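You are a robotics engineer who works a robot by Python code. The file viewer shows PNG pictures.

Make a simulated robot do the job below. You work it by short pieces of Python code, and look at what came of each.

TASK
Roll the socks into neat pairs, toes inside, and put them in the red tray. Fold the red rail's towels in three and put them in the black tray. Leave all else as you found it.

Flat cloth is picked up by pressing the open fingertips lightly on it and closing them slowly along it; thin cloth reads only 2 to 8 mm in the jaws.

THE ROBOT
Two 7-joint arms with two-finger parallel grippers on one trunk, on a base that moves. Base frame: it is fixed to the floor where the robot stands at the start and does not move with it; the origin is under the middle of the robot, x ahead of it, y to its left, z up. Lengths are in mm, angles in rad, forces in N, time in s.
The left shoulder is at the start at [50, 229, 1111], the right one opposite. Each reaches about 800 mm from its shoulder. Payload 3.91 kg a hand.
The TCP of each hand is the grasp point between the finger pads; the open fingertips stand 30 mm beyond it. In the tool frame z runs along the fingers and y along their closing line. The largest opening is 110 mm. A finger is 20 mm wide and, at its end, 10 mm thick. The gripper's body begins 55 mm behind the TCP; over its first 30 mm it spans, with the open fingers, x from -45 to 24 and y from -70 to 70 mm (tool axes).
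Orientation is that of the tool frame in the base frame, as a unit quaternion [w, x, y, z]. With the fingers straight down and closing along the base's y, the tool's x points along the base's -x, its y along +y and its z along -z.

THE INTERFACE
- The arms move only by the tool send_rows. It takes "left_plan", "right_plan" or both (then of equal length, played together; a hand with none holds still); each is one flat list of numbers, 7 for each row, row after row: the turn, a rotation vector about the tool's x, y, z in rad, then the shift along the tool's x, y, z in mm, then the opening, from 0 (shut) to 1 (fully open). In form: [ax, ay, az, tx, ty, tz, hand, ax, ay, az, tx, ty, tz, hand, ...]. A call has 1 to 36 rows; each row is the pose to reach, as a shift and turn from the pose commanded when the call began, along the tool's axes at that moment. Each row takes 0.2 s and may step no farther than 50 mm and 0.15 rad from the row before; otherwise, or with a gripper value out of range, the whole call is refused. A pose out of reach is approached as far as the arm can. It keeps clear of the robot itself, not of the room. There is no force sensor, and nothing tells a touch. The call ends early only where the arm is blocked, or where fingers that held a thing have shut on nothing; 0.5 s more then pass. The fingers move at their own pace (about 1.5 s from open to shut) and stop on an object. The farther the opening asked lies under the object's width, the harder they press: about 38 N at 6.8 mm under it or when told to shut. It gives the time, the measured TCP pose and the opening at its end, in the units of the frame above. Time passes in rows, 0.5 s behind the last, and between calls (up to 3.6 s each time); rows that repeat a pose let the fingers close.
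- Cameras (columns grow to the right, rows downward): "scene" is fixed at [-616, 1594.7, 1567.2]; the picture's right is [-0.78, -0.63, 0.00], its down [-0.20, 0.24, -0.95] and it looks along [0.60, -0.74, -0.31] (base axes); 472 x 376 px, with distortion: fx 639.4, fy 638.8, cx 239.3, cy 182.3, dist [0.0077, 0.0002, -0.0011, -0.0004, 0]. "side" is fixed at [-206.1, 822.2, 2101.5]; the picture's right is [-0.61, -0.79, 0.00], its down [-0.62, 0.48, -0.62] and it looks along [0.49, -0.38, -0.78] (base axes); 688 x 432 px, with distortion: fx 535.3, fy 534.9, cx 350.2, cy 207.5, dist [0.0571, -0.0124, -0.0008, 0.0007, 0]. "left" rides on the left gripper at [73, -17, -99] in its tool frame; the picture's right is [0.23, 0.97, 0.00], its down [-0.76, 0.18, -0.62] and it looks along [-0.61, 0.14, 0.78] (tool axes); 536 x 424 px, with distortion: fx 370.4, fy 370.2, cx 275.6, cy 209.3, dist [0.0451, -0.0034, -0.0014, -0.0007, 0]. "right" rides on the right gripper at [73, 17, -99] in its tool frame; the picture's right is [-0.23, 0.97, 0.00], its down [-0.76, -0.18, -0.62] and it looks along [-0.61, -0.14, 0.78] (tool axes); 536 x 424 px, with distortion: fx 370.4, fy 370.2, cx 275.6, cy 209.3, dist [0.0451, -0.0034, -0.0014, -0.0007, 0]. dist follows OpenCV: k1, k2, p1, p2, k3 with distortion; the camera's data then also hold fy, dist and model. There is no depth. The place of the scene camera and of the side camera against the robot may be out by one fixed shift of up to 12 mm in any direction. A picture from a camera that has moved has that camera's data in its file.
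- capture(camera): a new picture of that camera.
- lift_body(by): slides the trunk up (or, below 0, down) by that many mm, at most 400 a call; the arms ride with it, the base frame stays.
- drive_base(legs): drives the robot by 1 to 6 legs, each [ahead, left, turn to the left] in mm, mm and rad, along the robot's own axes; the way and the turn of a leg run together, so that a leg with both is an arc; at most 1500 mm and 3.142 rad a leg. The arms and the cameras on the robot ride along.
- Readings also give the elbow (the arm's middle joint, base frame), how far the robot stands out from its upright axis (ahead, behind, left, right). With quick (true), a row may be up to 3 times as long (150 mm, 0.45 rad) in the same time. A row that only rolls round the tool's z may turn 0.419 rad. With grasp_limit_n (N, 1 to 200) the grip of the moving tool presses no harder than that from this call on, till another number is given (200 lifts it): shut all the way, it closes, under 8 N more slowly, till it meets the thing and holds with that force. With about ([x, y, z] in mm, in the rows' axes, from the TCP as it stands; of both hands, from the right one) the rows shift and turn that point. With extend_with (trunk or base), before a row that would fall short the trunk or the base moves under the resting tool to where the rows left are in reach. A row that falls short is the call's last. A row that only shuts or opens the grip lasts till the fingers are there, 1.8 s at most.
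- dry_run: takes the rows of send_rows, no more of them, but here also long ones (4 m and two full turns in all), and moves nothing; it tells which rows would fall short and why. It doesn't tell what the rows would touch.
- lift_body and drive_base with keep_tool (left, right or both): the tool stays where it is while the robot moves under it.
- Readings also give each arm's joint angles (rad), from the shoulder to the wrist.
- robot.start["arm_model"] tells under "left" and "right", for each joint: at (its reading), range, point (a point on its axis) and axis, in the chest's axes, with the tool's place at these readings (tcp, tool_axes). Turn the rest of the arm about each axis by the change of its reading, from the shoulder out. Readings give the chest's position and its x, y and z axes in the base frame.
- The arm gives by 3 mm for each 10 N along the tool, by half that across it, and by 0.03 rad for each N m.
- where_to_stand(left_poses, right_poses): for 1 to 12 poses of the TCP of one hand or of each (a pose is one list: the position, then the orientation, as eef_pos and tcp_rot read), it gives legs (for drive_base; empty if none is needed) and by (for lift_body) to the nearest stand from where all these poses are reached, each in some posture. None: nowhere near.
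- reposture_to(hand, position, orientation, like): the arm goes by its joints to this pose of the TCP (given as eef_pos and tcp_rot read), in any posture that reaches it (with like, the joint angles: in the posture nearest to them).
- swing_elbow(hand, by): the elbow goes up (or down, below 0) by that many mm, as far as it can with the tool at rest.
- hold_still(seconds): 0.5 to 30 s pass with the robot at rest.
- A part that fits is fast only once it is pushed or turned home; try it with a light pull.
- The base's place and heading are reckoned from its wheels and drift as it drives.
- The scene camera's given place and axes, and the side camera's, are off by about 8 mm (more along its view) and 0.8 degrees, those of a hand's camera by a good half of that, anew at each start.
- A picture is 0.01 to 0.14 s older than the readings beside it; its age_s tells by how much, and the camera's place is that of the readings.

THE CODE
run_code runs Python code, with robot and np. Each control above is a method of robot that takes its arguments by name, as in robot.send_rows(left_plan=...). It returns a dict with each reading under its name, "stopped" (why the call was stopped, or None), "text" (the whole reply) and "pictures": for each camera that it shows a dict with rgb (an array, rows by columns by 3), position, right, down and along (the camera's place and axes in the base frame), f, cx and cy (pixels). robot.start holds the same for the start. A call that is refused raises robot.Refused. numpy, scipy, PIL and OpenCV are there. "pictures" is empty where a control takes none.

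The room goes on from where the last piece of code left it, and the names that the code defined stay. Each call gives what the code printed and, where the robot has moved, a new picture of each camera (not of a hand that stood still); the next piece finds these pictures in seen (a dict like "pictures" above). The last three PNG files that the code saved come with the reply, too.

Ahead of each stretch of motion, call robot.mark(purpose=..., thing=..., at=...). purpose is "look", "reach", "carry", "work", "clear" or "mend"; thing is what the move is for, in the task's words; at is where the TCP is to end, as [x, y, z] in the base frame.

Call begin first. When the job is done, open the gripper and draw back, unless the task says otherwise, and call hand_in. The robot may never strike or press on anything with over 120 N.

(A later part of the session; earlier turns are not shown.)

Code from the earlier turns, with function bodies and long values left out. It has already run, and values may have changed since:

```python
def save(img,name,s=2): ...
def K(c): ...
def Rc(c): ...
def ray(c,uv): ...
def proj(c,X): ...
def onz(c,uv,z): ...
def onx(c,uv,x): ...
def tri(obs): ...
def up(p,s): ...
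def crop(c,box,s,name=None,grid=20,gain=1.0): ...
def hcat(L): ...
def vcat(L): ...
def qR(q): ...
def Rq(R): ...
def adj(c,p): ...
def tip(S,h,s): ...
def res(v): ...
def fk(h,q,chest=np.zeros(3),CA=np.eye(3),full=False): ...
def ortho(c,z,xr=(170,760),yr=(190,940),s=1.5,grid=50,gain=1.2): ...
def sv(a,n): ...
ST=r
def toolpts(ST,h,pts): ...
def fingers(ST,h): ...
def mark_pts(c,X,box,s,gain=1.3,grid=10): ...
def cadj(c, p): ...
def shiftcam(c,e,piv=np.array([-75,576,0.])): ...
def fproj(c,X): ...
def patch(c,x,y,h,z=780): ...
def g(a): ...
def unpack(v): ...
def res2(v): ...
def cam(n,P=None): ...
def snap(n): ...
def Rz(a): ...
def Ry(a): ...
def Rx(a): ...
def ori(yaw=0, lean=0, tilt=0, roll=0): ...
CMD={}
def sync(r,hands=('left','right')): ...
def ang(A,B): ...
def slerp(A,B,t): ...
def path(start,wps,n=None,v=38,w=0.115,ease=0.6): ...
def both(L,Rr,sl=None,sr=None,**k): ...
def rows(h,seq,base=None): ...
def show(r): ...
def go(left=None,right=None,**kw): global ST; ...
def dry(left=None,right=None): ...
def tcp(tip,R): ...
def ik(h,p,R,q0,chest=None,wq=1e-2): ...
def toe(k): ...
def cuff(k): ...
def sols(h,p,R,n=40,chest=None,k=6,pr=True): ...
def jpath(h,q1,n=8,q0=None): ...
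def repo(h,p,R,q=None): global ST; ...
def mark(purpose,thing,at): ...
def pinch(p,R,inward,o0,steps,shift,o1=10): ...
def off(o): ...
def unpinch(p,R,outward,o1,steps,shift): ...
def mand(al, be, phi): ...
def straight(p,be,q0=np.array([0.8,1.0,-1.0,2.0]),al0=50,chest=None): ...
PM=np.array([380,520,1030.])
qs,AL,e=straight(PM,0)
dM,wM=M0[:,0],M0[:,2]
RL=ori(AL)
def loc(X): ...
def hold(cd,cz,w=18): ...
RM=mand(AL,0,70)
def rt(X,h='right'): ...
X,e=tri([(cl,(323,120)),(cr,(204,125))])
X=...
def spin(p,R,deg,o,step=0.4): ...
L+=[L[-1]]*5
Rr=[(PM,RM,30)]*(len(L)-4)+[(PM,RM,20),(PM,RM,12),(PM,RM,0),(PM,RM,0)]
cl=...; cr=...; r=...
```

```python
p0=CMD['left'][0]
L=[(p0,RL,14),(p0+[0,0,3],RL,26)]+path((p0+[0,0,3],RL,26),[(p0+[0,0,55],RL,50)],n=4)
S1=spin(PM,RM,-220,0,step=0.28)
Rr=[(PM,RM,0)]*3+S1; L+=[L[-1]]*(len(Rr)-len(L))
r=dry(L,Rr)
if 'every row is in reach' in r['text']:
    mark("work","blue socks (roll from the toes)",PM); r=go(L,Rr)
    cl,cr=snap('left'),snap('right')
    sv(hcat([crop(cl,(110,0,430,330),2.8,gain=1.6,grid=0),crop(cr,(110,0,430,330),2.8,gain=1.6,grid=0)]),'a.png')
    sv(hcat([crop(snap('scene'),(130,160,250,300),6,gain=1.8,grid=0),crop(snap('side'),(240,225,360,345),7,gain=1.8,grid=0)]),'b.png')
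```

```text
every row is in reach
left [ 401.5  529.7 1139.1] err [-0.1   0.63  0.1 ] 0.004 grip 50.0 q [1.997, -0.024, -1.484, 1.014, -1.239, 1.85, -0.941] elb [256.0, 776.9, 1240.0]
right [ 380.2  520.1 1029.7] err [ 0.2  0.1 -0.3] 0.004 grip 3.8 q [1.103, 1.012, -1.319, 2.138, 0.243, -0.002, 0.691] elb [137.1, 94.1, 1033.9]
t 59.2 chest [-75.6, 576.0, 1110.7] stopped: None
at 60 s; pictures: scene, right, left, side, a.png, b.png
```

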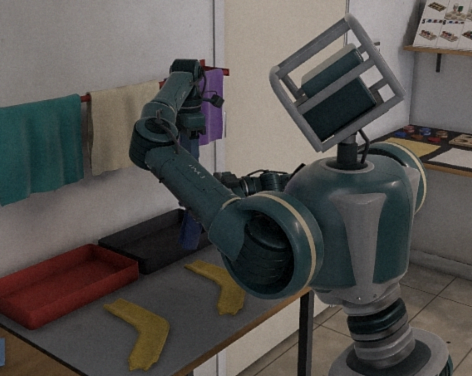

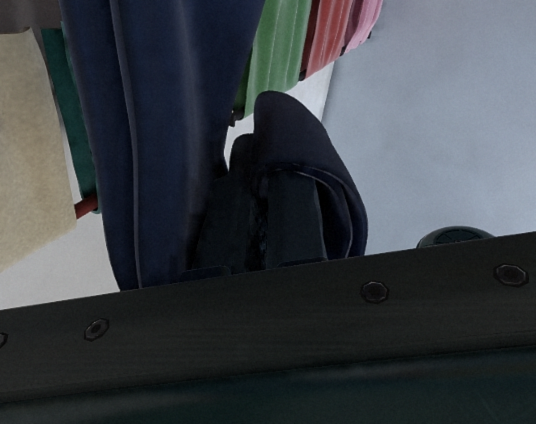

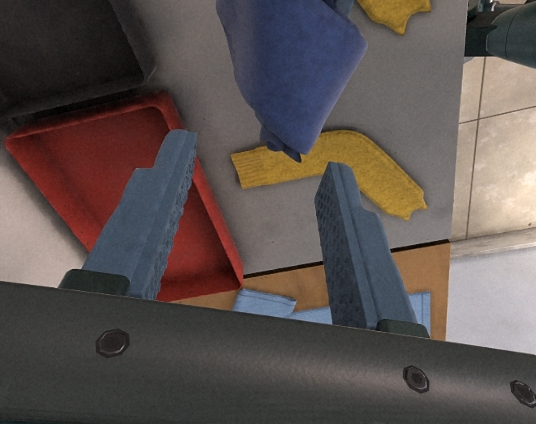

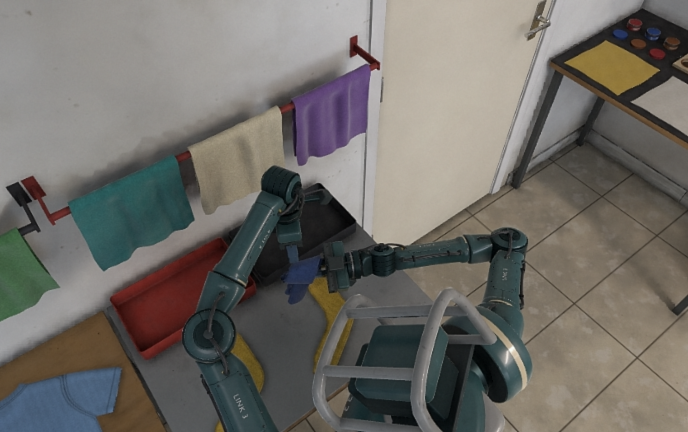

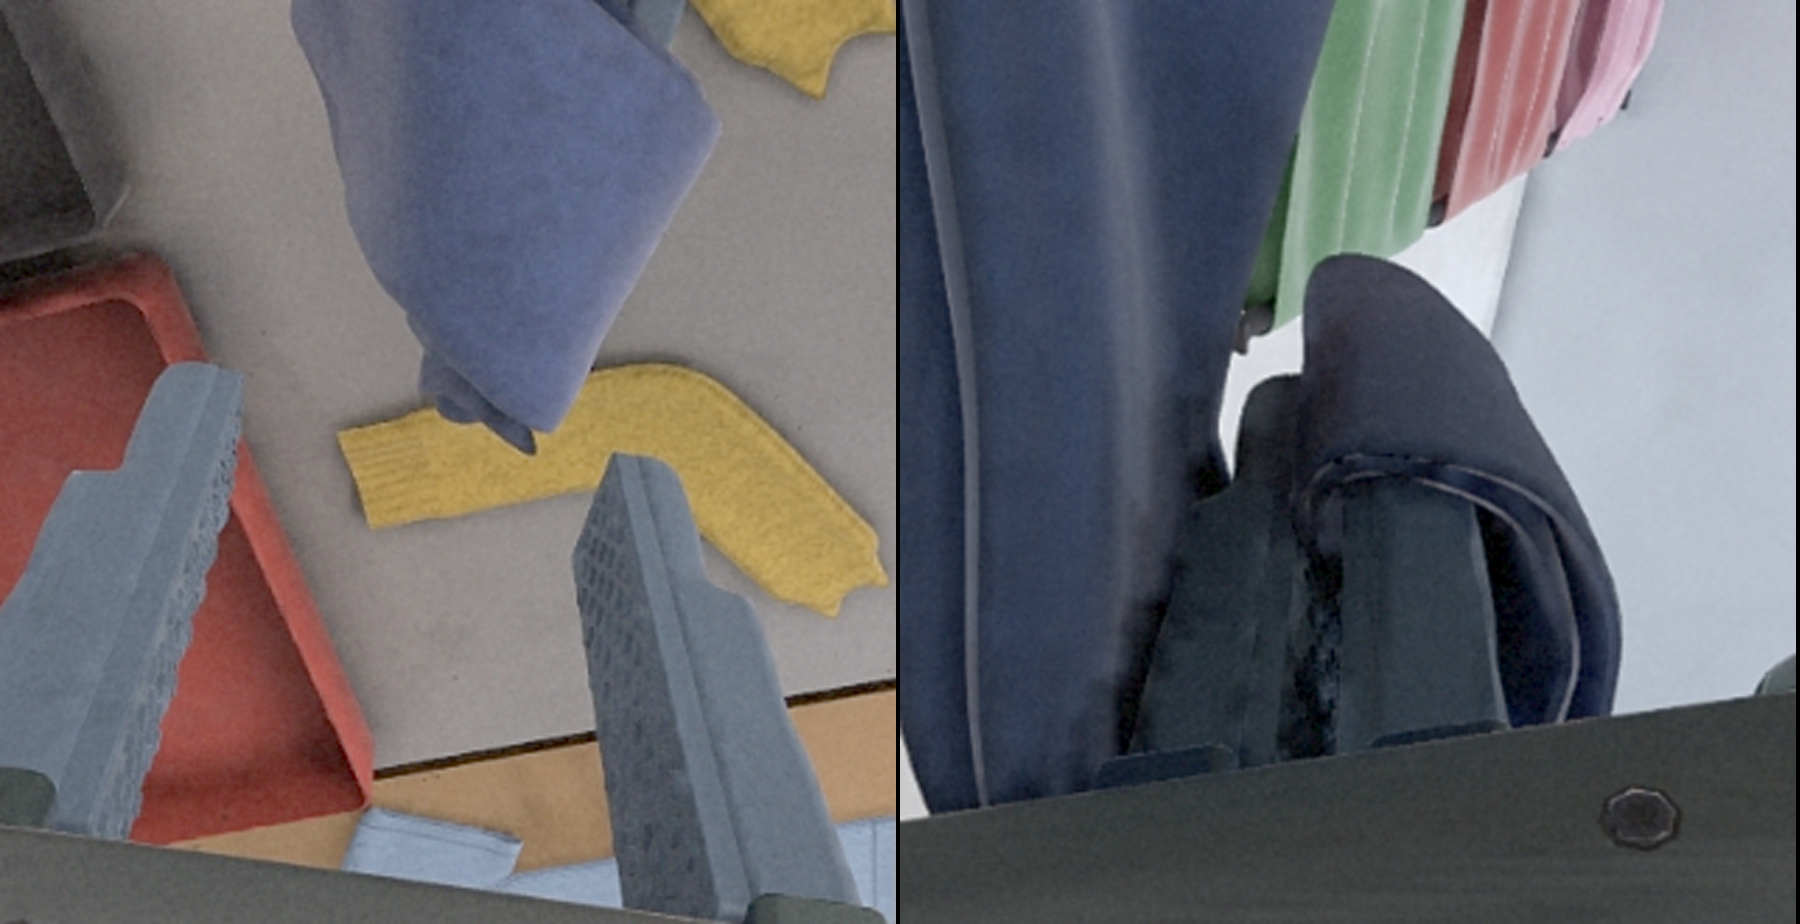

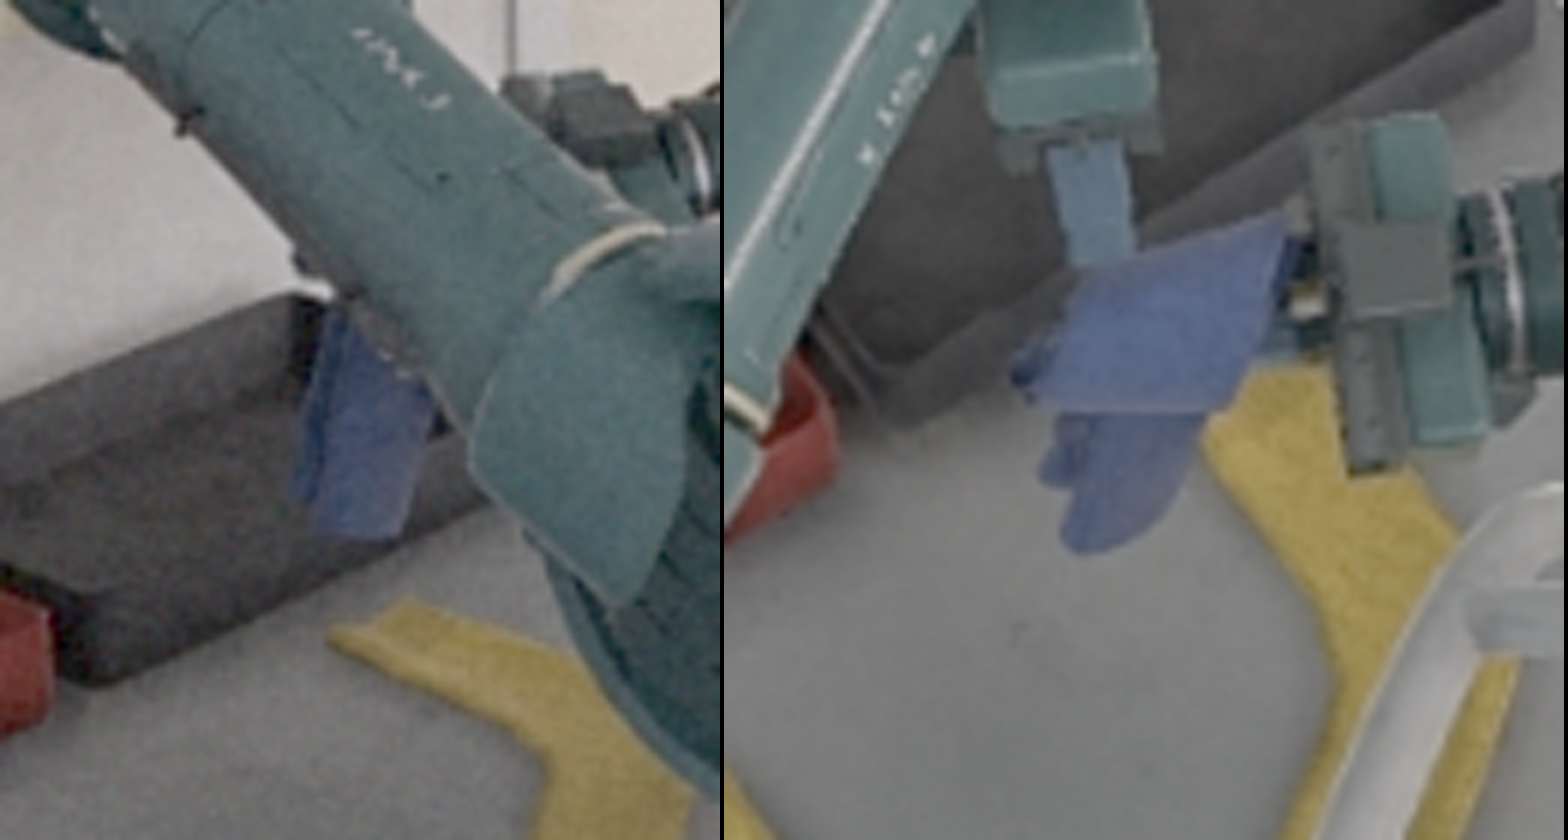

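```python
Rr=spin(PM,CMD['right'][1],-200,0,step=0.25)
r=dry(right=Rr)
def views():
    cl,cr=snap('left'),snap('right')
    sv(hcat([crop(cl,(110,0,430,330),2.8,gain=1.6,grid=0),crop(cr,(110,0,430,330),2.8,gain=1.8,grid=0)]),'a.png')
    sv(hcat([crop(snap('scene'),(130,160,250,300),6,gain=1.8,grid=0),crop(snap('side'),(240,225,360,345),7,gain=1.8,grid=0)]),'b.png')
    return cl,cr
if 'every row is in reach' in r['text']:
    mark("work","blue socks (roll up the legs)",PM); r=go(right=Rr); cl,cr=views()
```

```text
every row is in reach
left [ 401.5  529.6 1139.1] err [-0.1   0.53  0.1 ] 0.004 grip 50.0 q [1.997, -0.024, -1.485, 1.014, -1.239, 1.85, -0.941] elb [256.0, 776.9, 1240.0]
right [ 380.6  519.8 1029.3] err [ 0.6 -0.2 -0.7] 0.002 grip 3.8 q [1.199, 1.023, -1.429, 2.136, -1.543, -0.049, -0.981] elb [141.0, 93.1, 1047.9]
t 63.4 chest [-75.6, 575.9, 1110.8] stopped: None
at 64 s; pictures: scene, right, side, a.png, b.png
```

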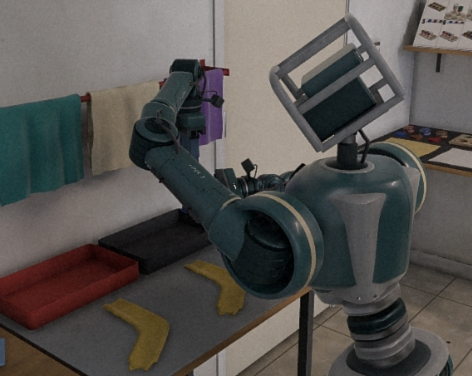

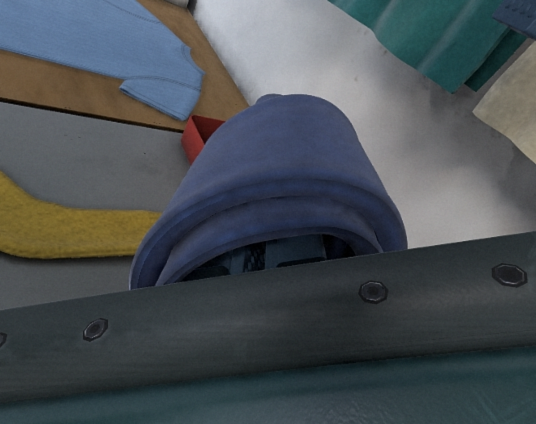

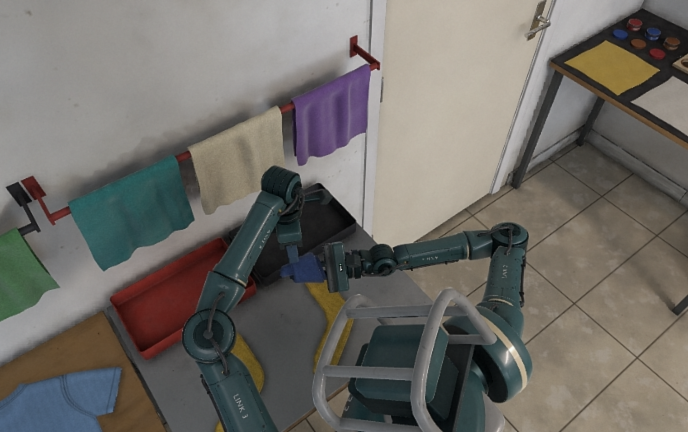

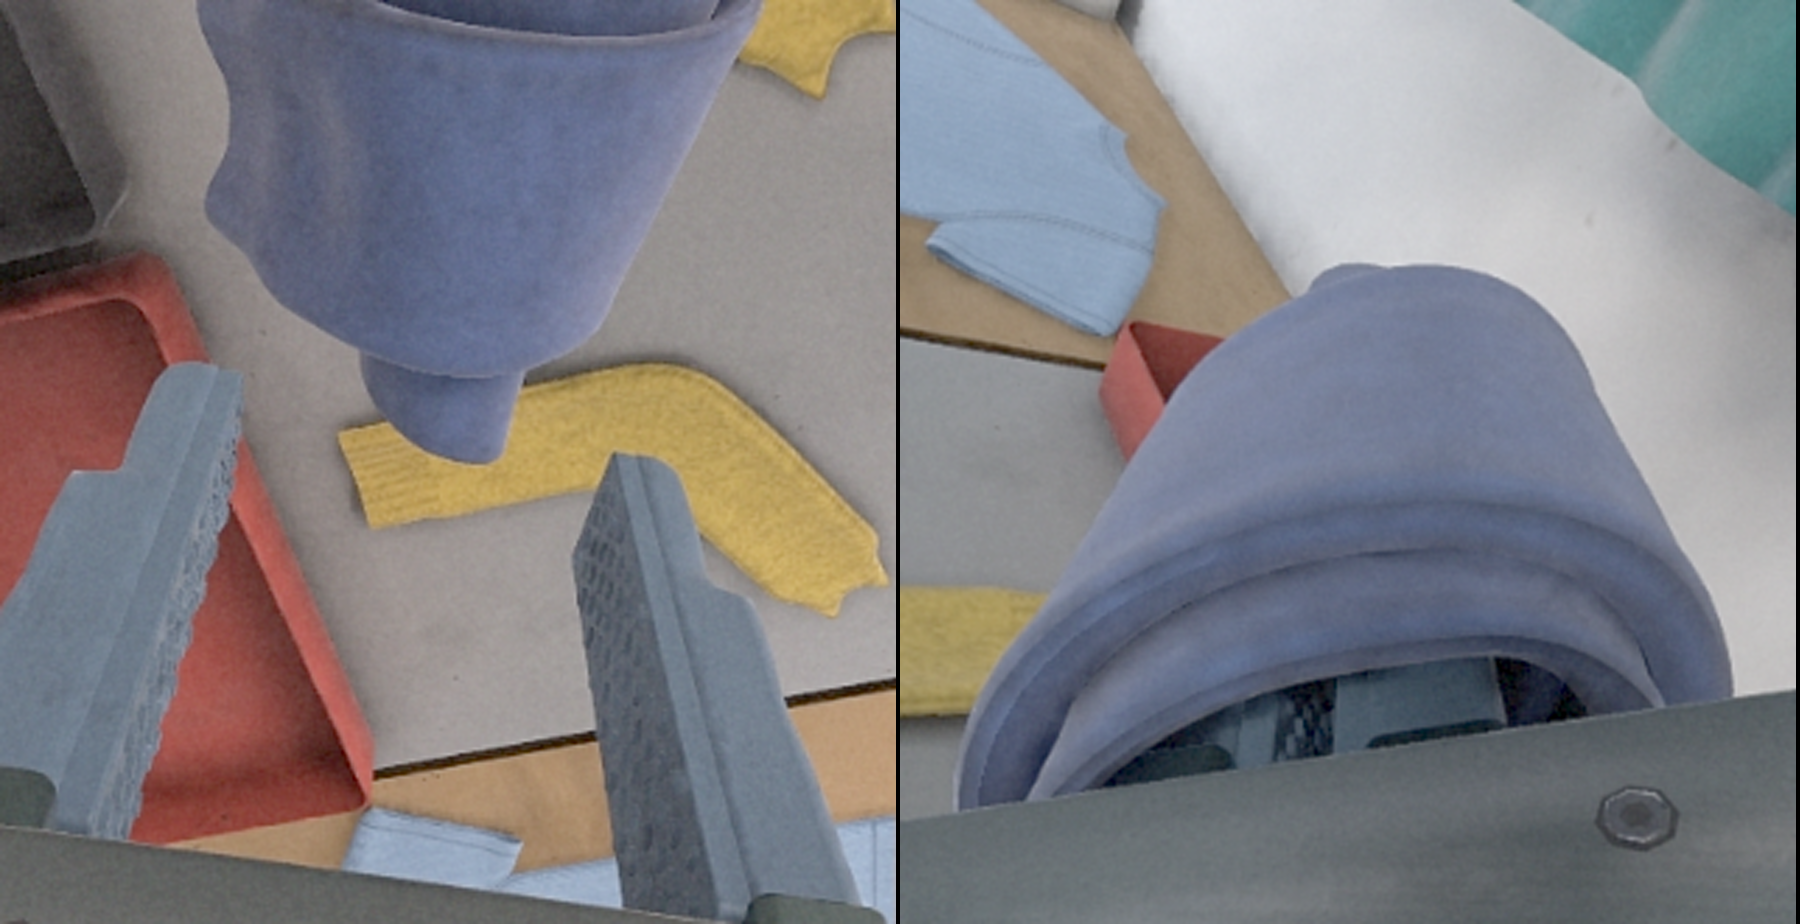

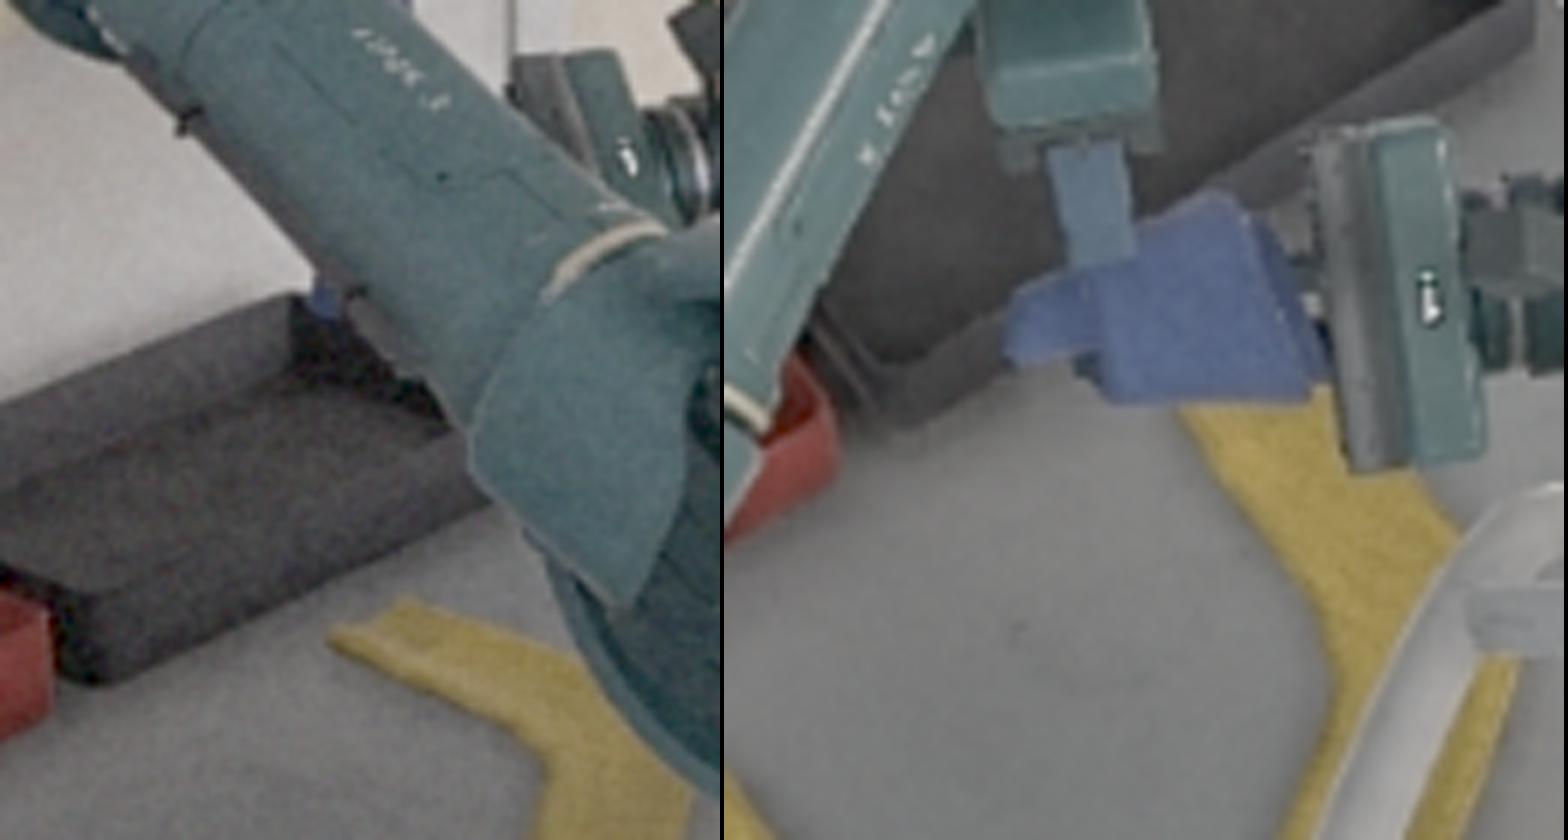

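```python
def lpose(d,w,z,lean,o,tilt=0):
    R=ori(AL,lean,tilt); return (tcp(PM+d*dM+w*wM+[0,0,z],R),R,o)
wps=[lpose(10,60,70,-20,50),lpose(20,95,10,-55,50),lpose(22,85,-62,-80,56)]
L=path(CMD['left'],wps,v=30)
Rr=spin(PM,CMD['right'][1],180,0,step=0.27); n=max(len(L),len(Rr)); L+=[L[-1]]*(n-len(L)); Rr+=[Rr[-1]]*(n-len(Rr))
r=dry(L,Rr); print(ik('left',*L[-1][:2],np.array(ST['left_joint angles'])))
if 'every row is in reach' in r['text']:
    mark("mend","blue socks (let the legs out to wind them snug)",L[-1][0]); r=go(L,Rr); cl,cr=views()
```

```text
every row is in reach
(array([ 1.18,  0.31, -1.02,  0.83, -0.73,  1.64, -1.55]), np.float64(4.81565663812283e-07))
left [452.5 611.2 973.1] err [ 0.22 -0.34 -0.11] 0.002 grip 56.7 q [1.192, 0.312, -1.061, 0.831, -0.696, 1.634, -1.557] elb [256.9, 884.2, 1009.0]
right [ 380.   520.2 1030.2] err [0.  0.2 0.2] 0.004 grip 3.8 q [1.119, 1.016, -1.333, 2.14, 0.082, -0.005, 0.508] elb [138.0, 94.1, 1037.0]
t 67.0 chest [-75.7, 576.0, 1111.3] stopped: None
at 67 s; pictures: scene, right, left, side, a.png, b.png
```

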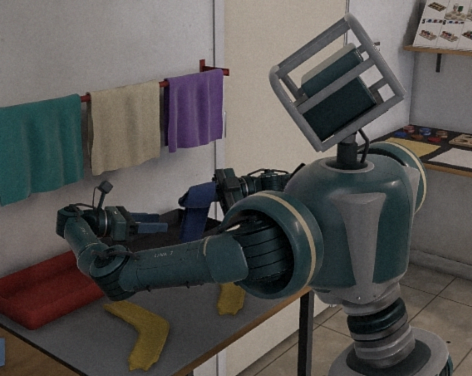

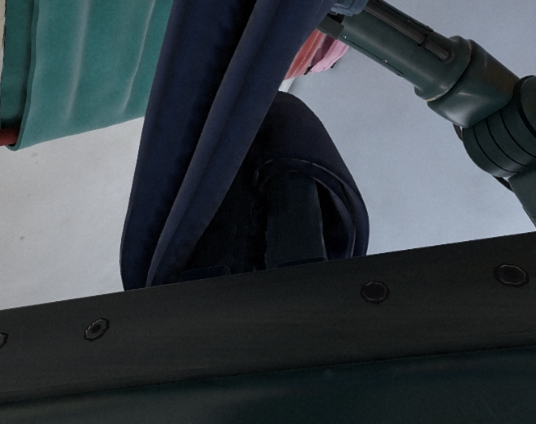

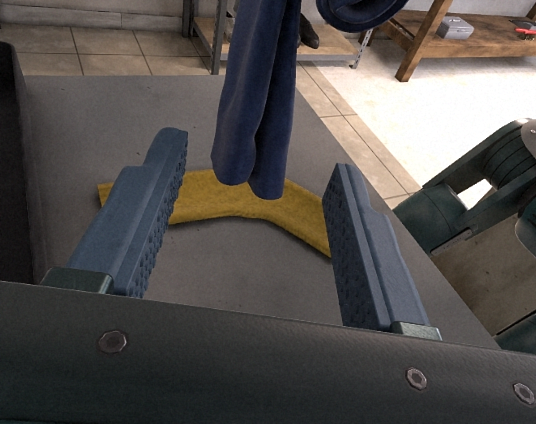

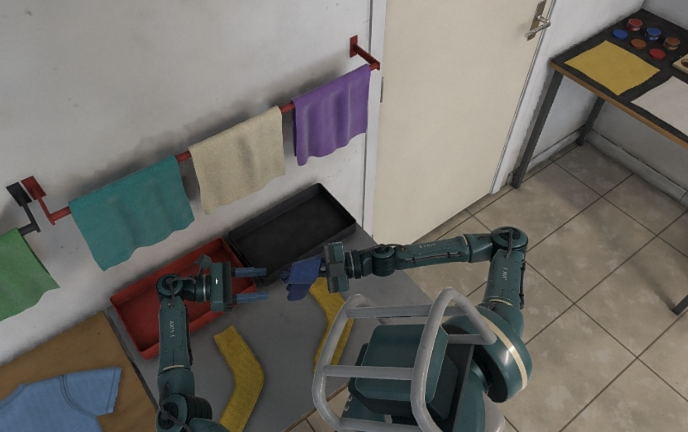

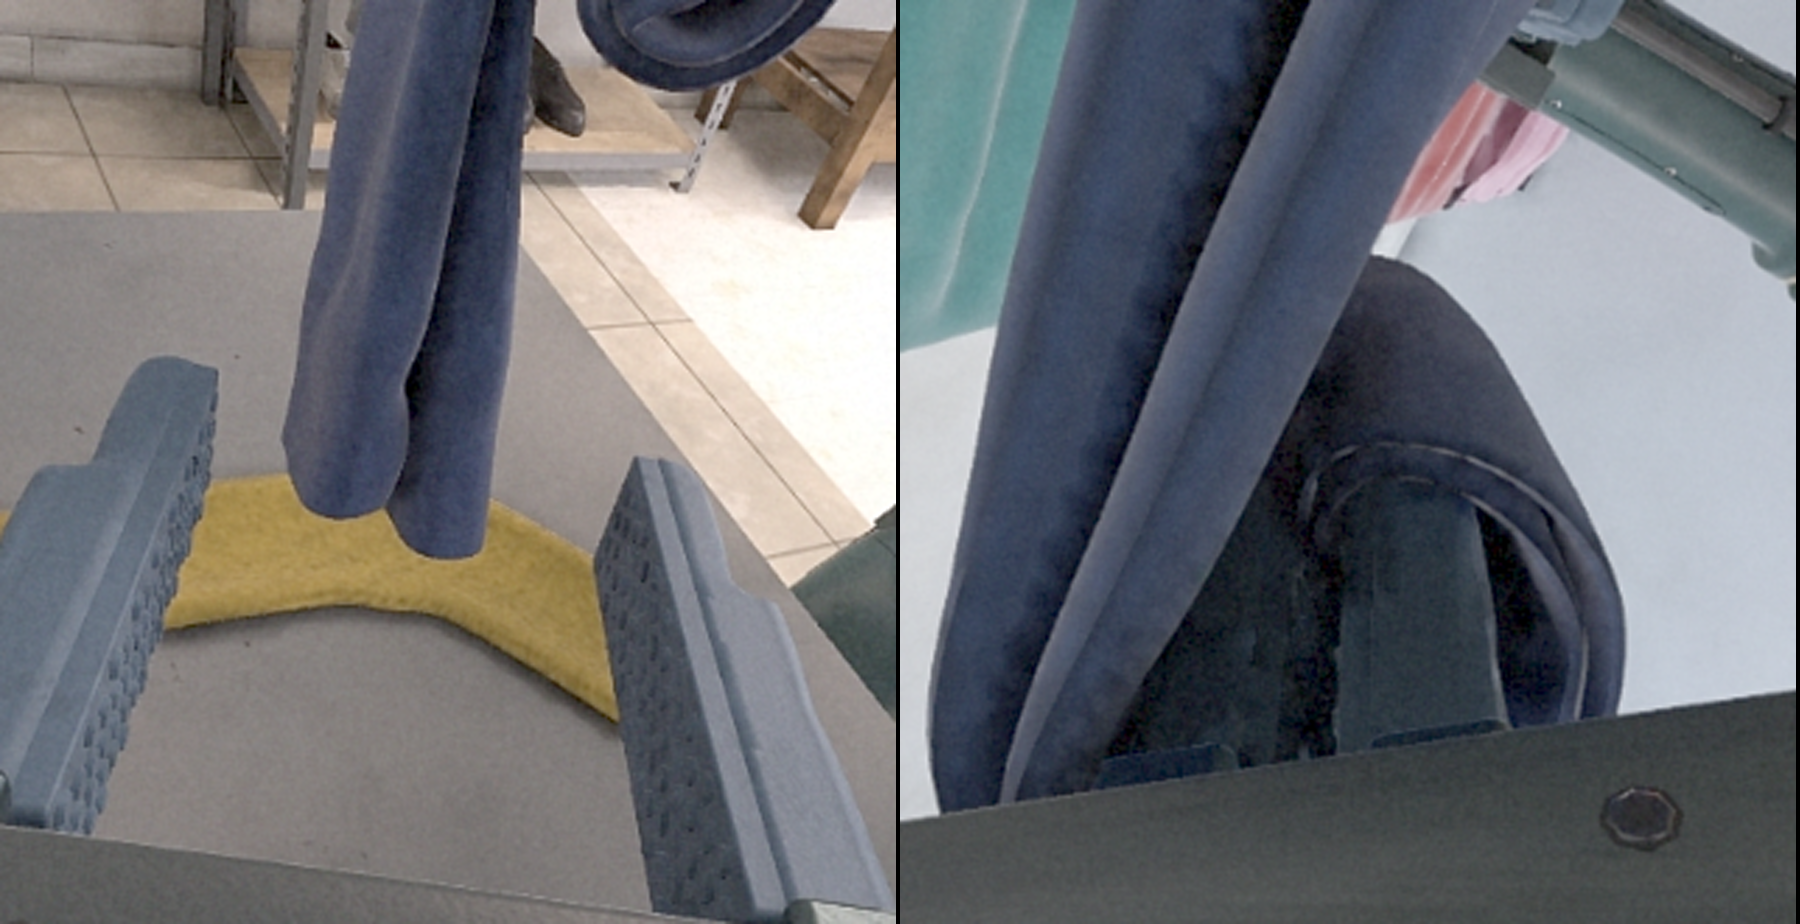

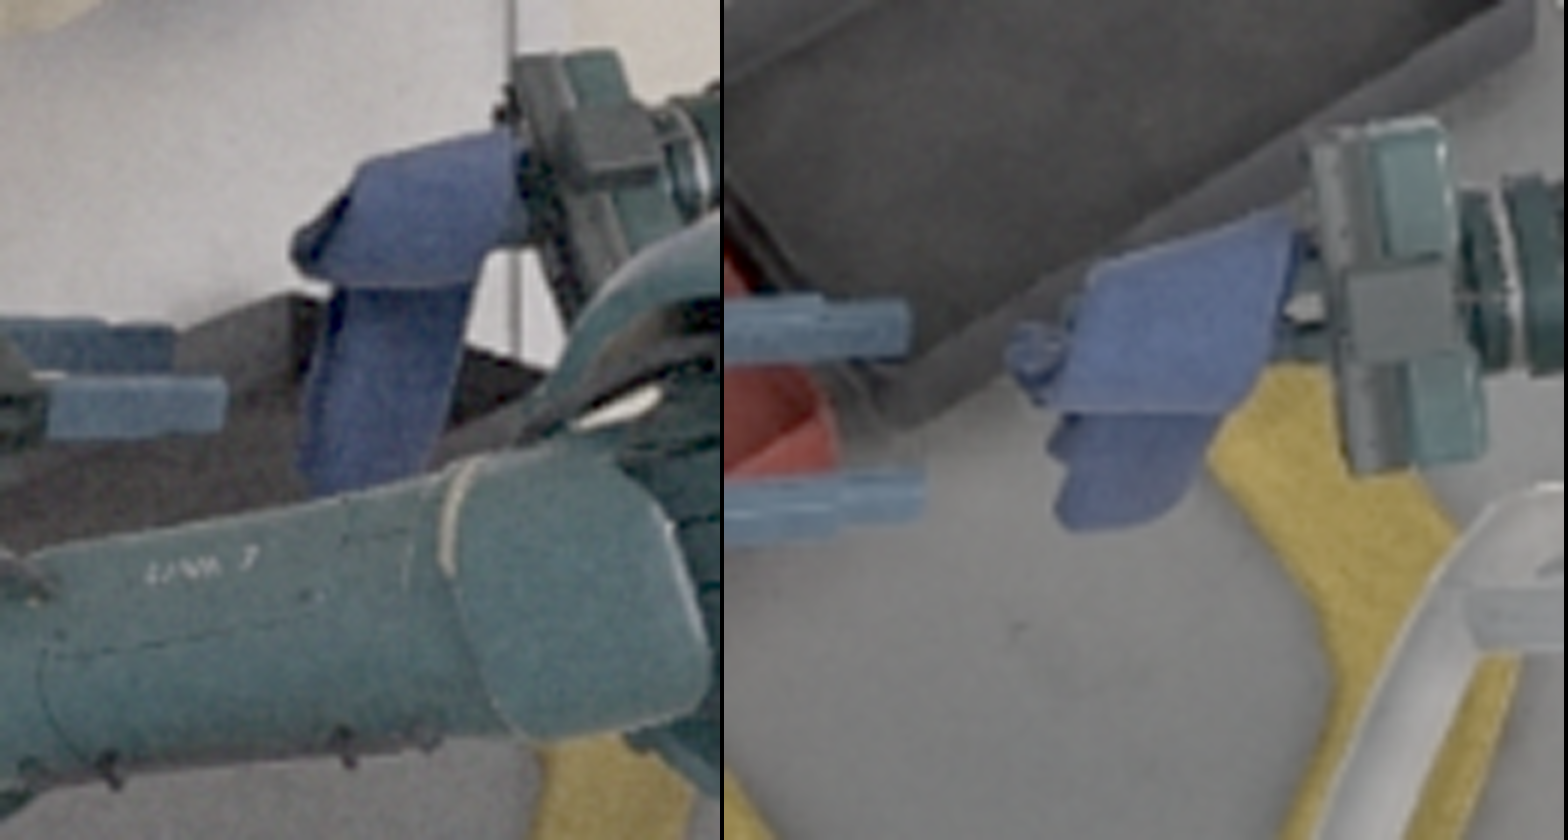

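```python
L=path(CMD['left'],[lpose(21,-18,-60,-80,50)],v=28)
L+=[lpose(20,-18,-60,-80,24),lpose(20,-18,-60,-80,0),lpose(20,-18,-60,-80,0)]
r=dry(L)
if 'every row is in reach' in r['text']:
    mark("work","blue socks (hold the legs lightly)",L[-1][0]); r=go(L,grasp_limit_n=1.5); cl,cr=views()
```

```text
every row is in reach
left [403.3 521.2 975.6] err [0.23 0.16 0.39] 0.002 grip 5.2 q [1.14, 0.278, -1.117, 1.119, -0.717, 1.349, -1.436] elb [253.9, 871.8, 991.8]
right [ 380.3  520.3 1029.9] err [ 0.3  0.3 -0.1] 0.003 grip 3.8 q [1.114, 1.014, -1.326, 2.138, 0.084, -0.003, 0.51] elb [138.0, 94.0, 1034.9]
t 71.6 chest [-75.5, 576.1, 1110.3] stopped: None
at 72 s; pictures: scene, left, side, a.png, b.png
```

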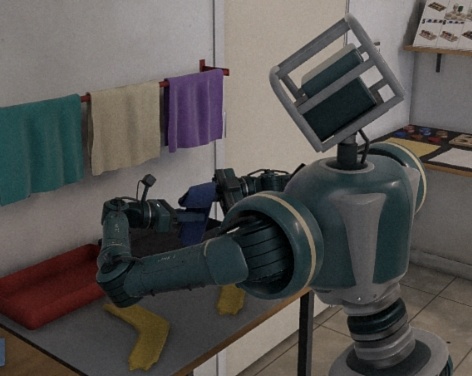

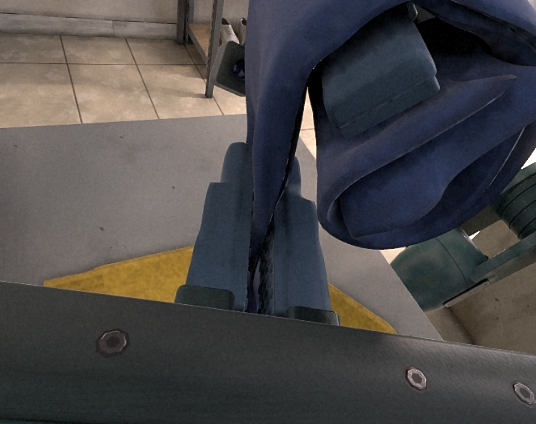

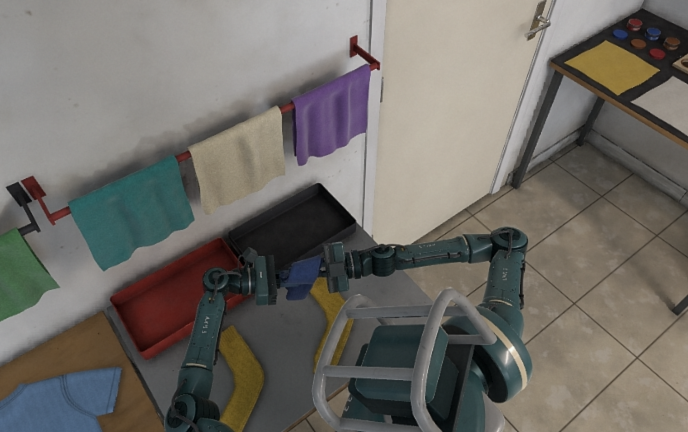

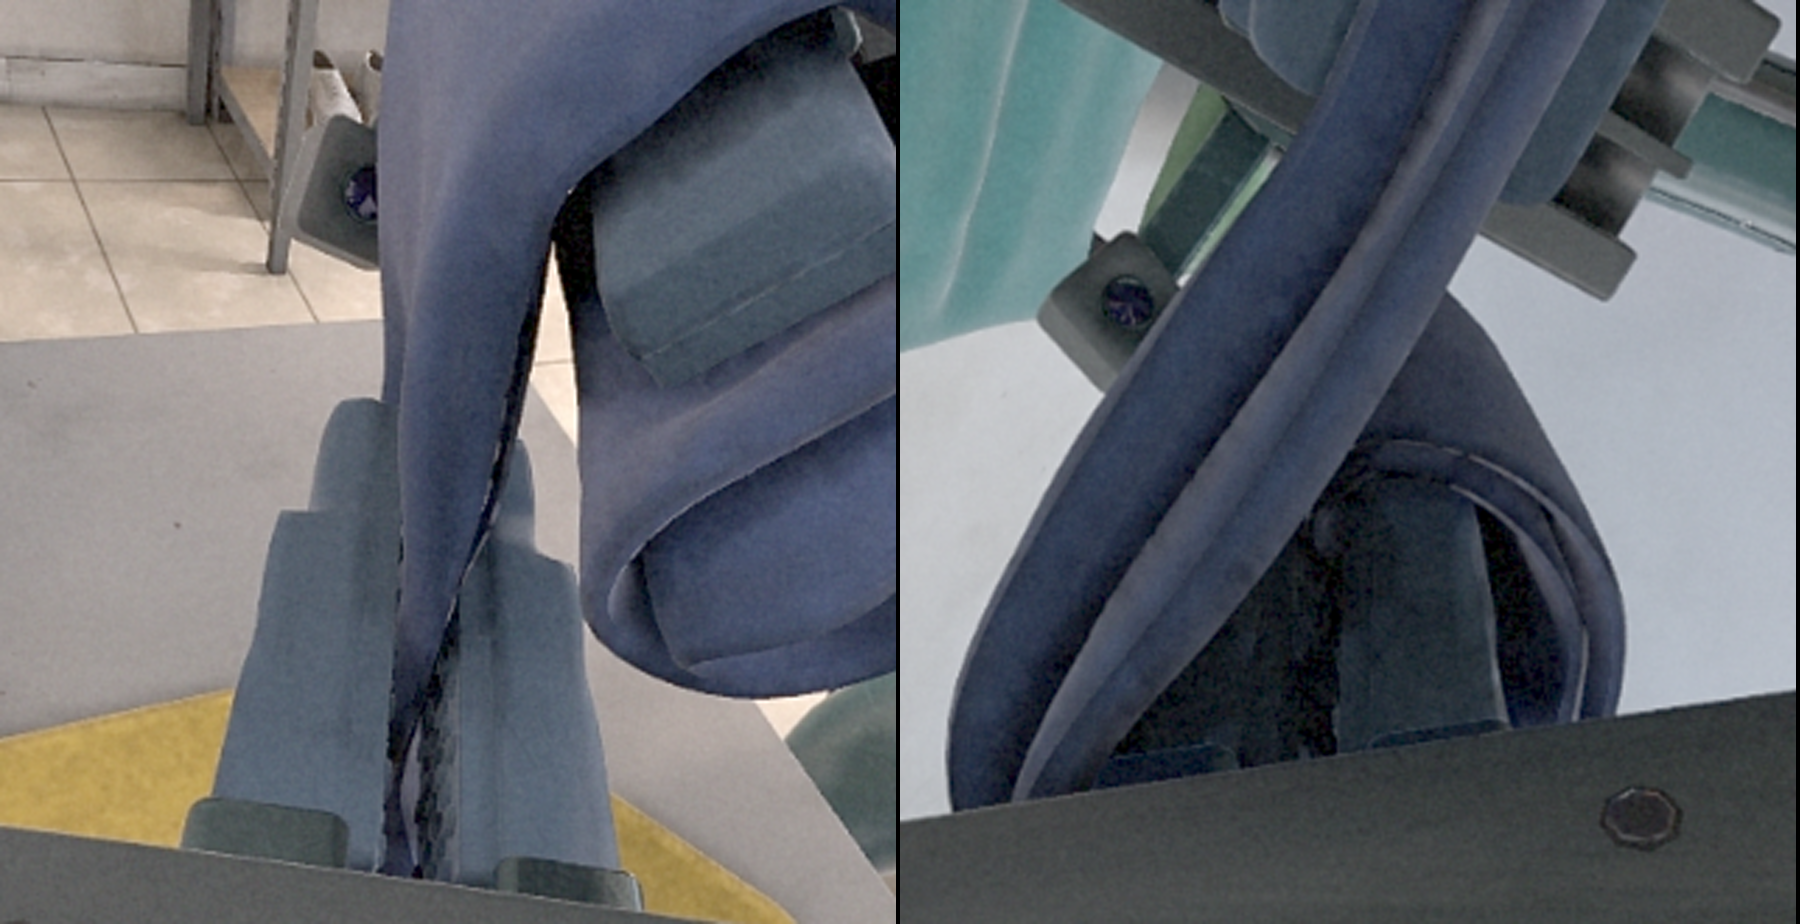

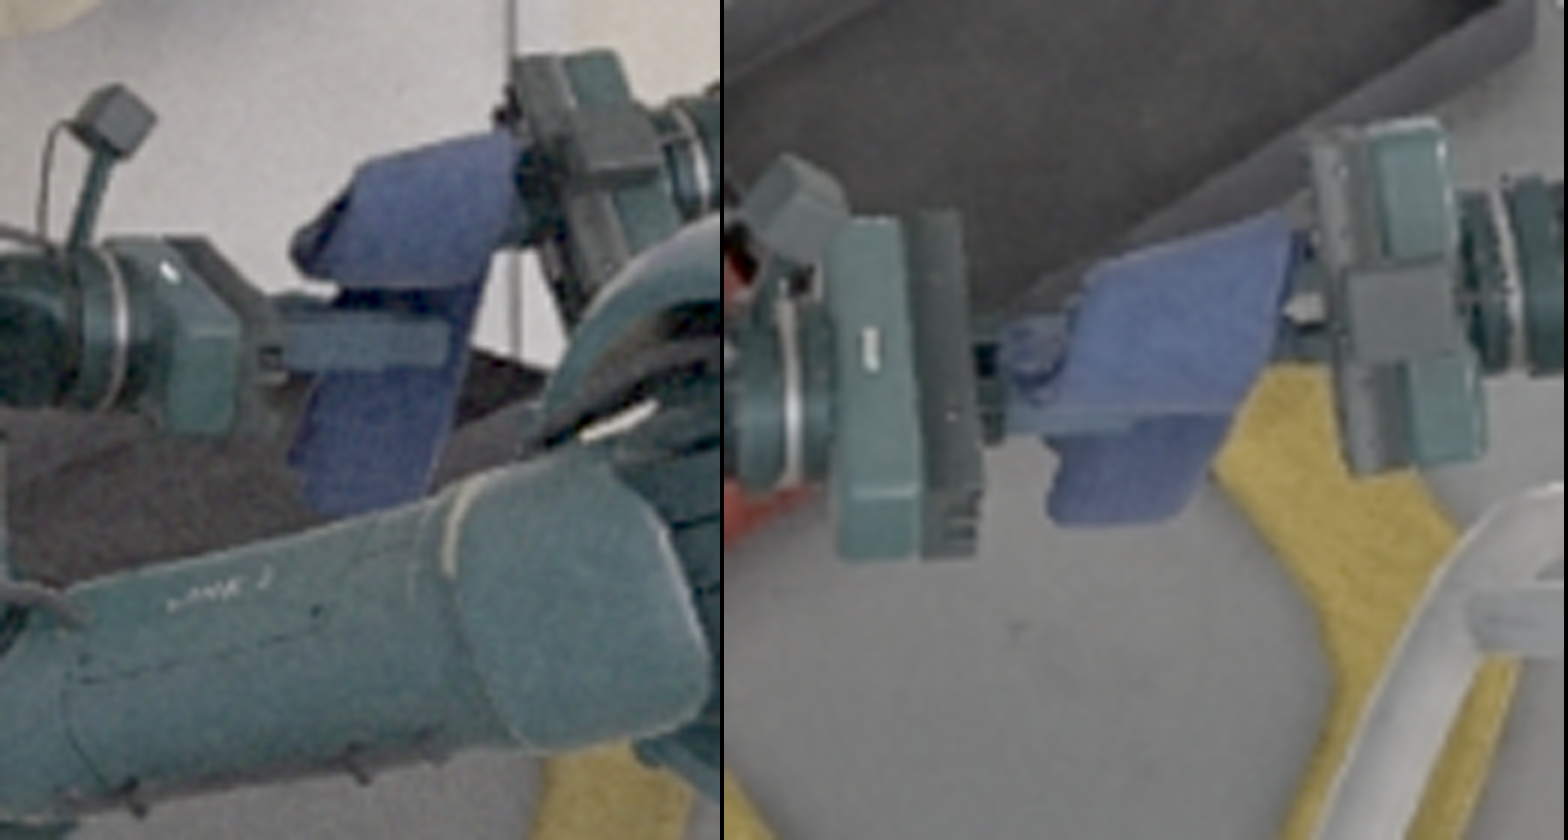

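```python
Rr=spin(PM,CMD['right'][1],-180,0,step=0.2)
L=path(CMD['left'],[lpose(19,-6,-62,-80,0)],n=5); L+=[L[-1]]*(len(Rr)-len(L))
r=dry(L,Rr)
if 'every row is in reach' in r['text']:
    mark("work","blue socks (wind snug)",PM); r=go(L,Rr); cl,cr=views()
```

```text
every row is in reach
left [408.4 532.3 976.6] err [0.69 0.15 3.39] 0.005 grip 5.2 q [1.14, 0.29, -1.108, 1.103, -0.709, 1.375, -1.45] elb [253.0, 876.0, 992.9]
right [ 380.4  520.7 1028.5] err [ 0.4  0.7 -1.5] 0.007 grip 3.8 q [1.049, 1.002, -1.253, 2.135, -1.552, 0.042, -1.014] elb [135.9, 96.0, 1025.0]
t 75.7 chest [-75.7, 576.1, 1111.0] stopped: None
at 77 s; pictures: scene, right, left, side, a.png, b.png
```

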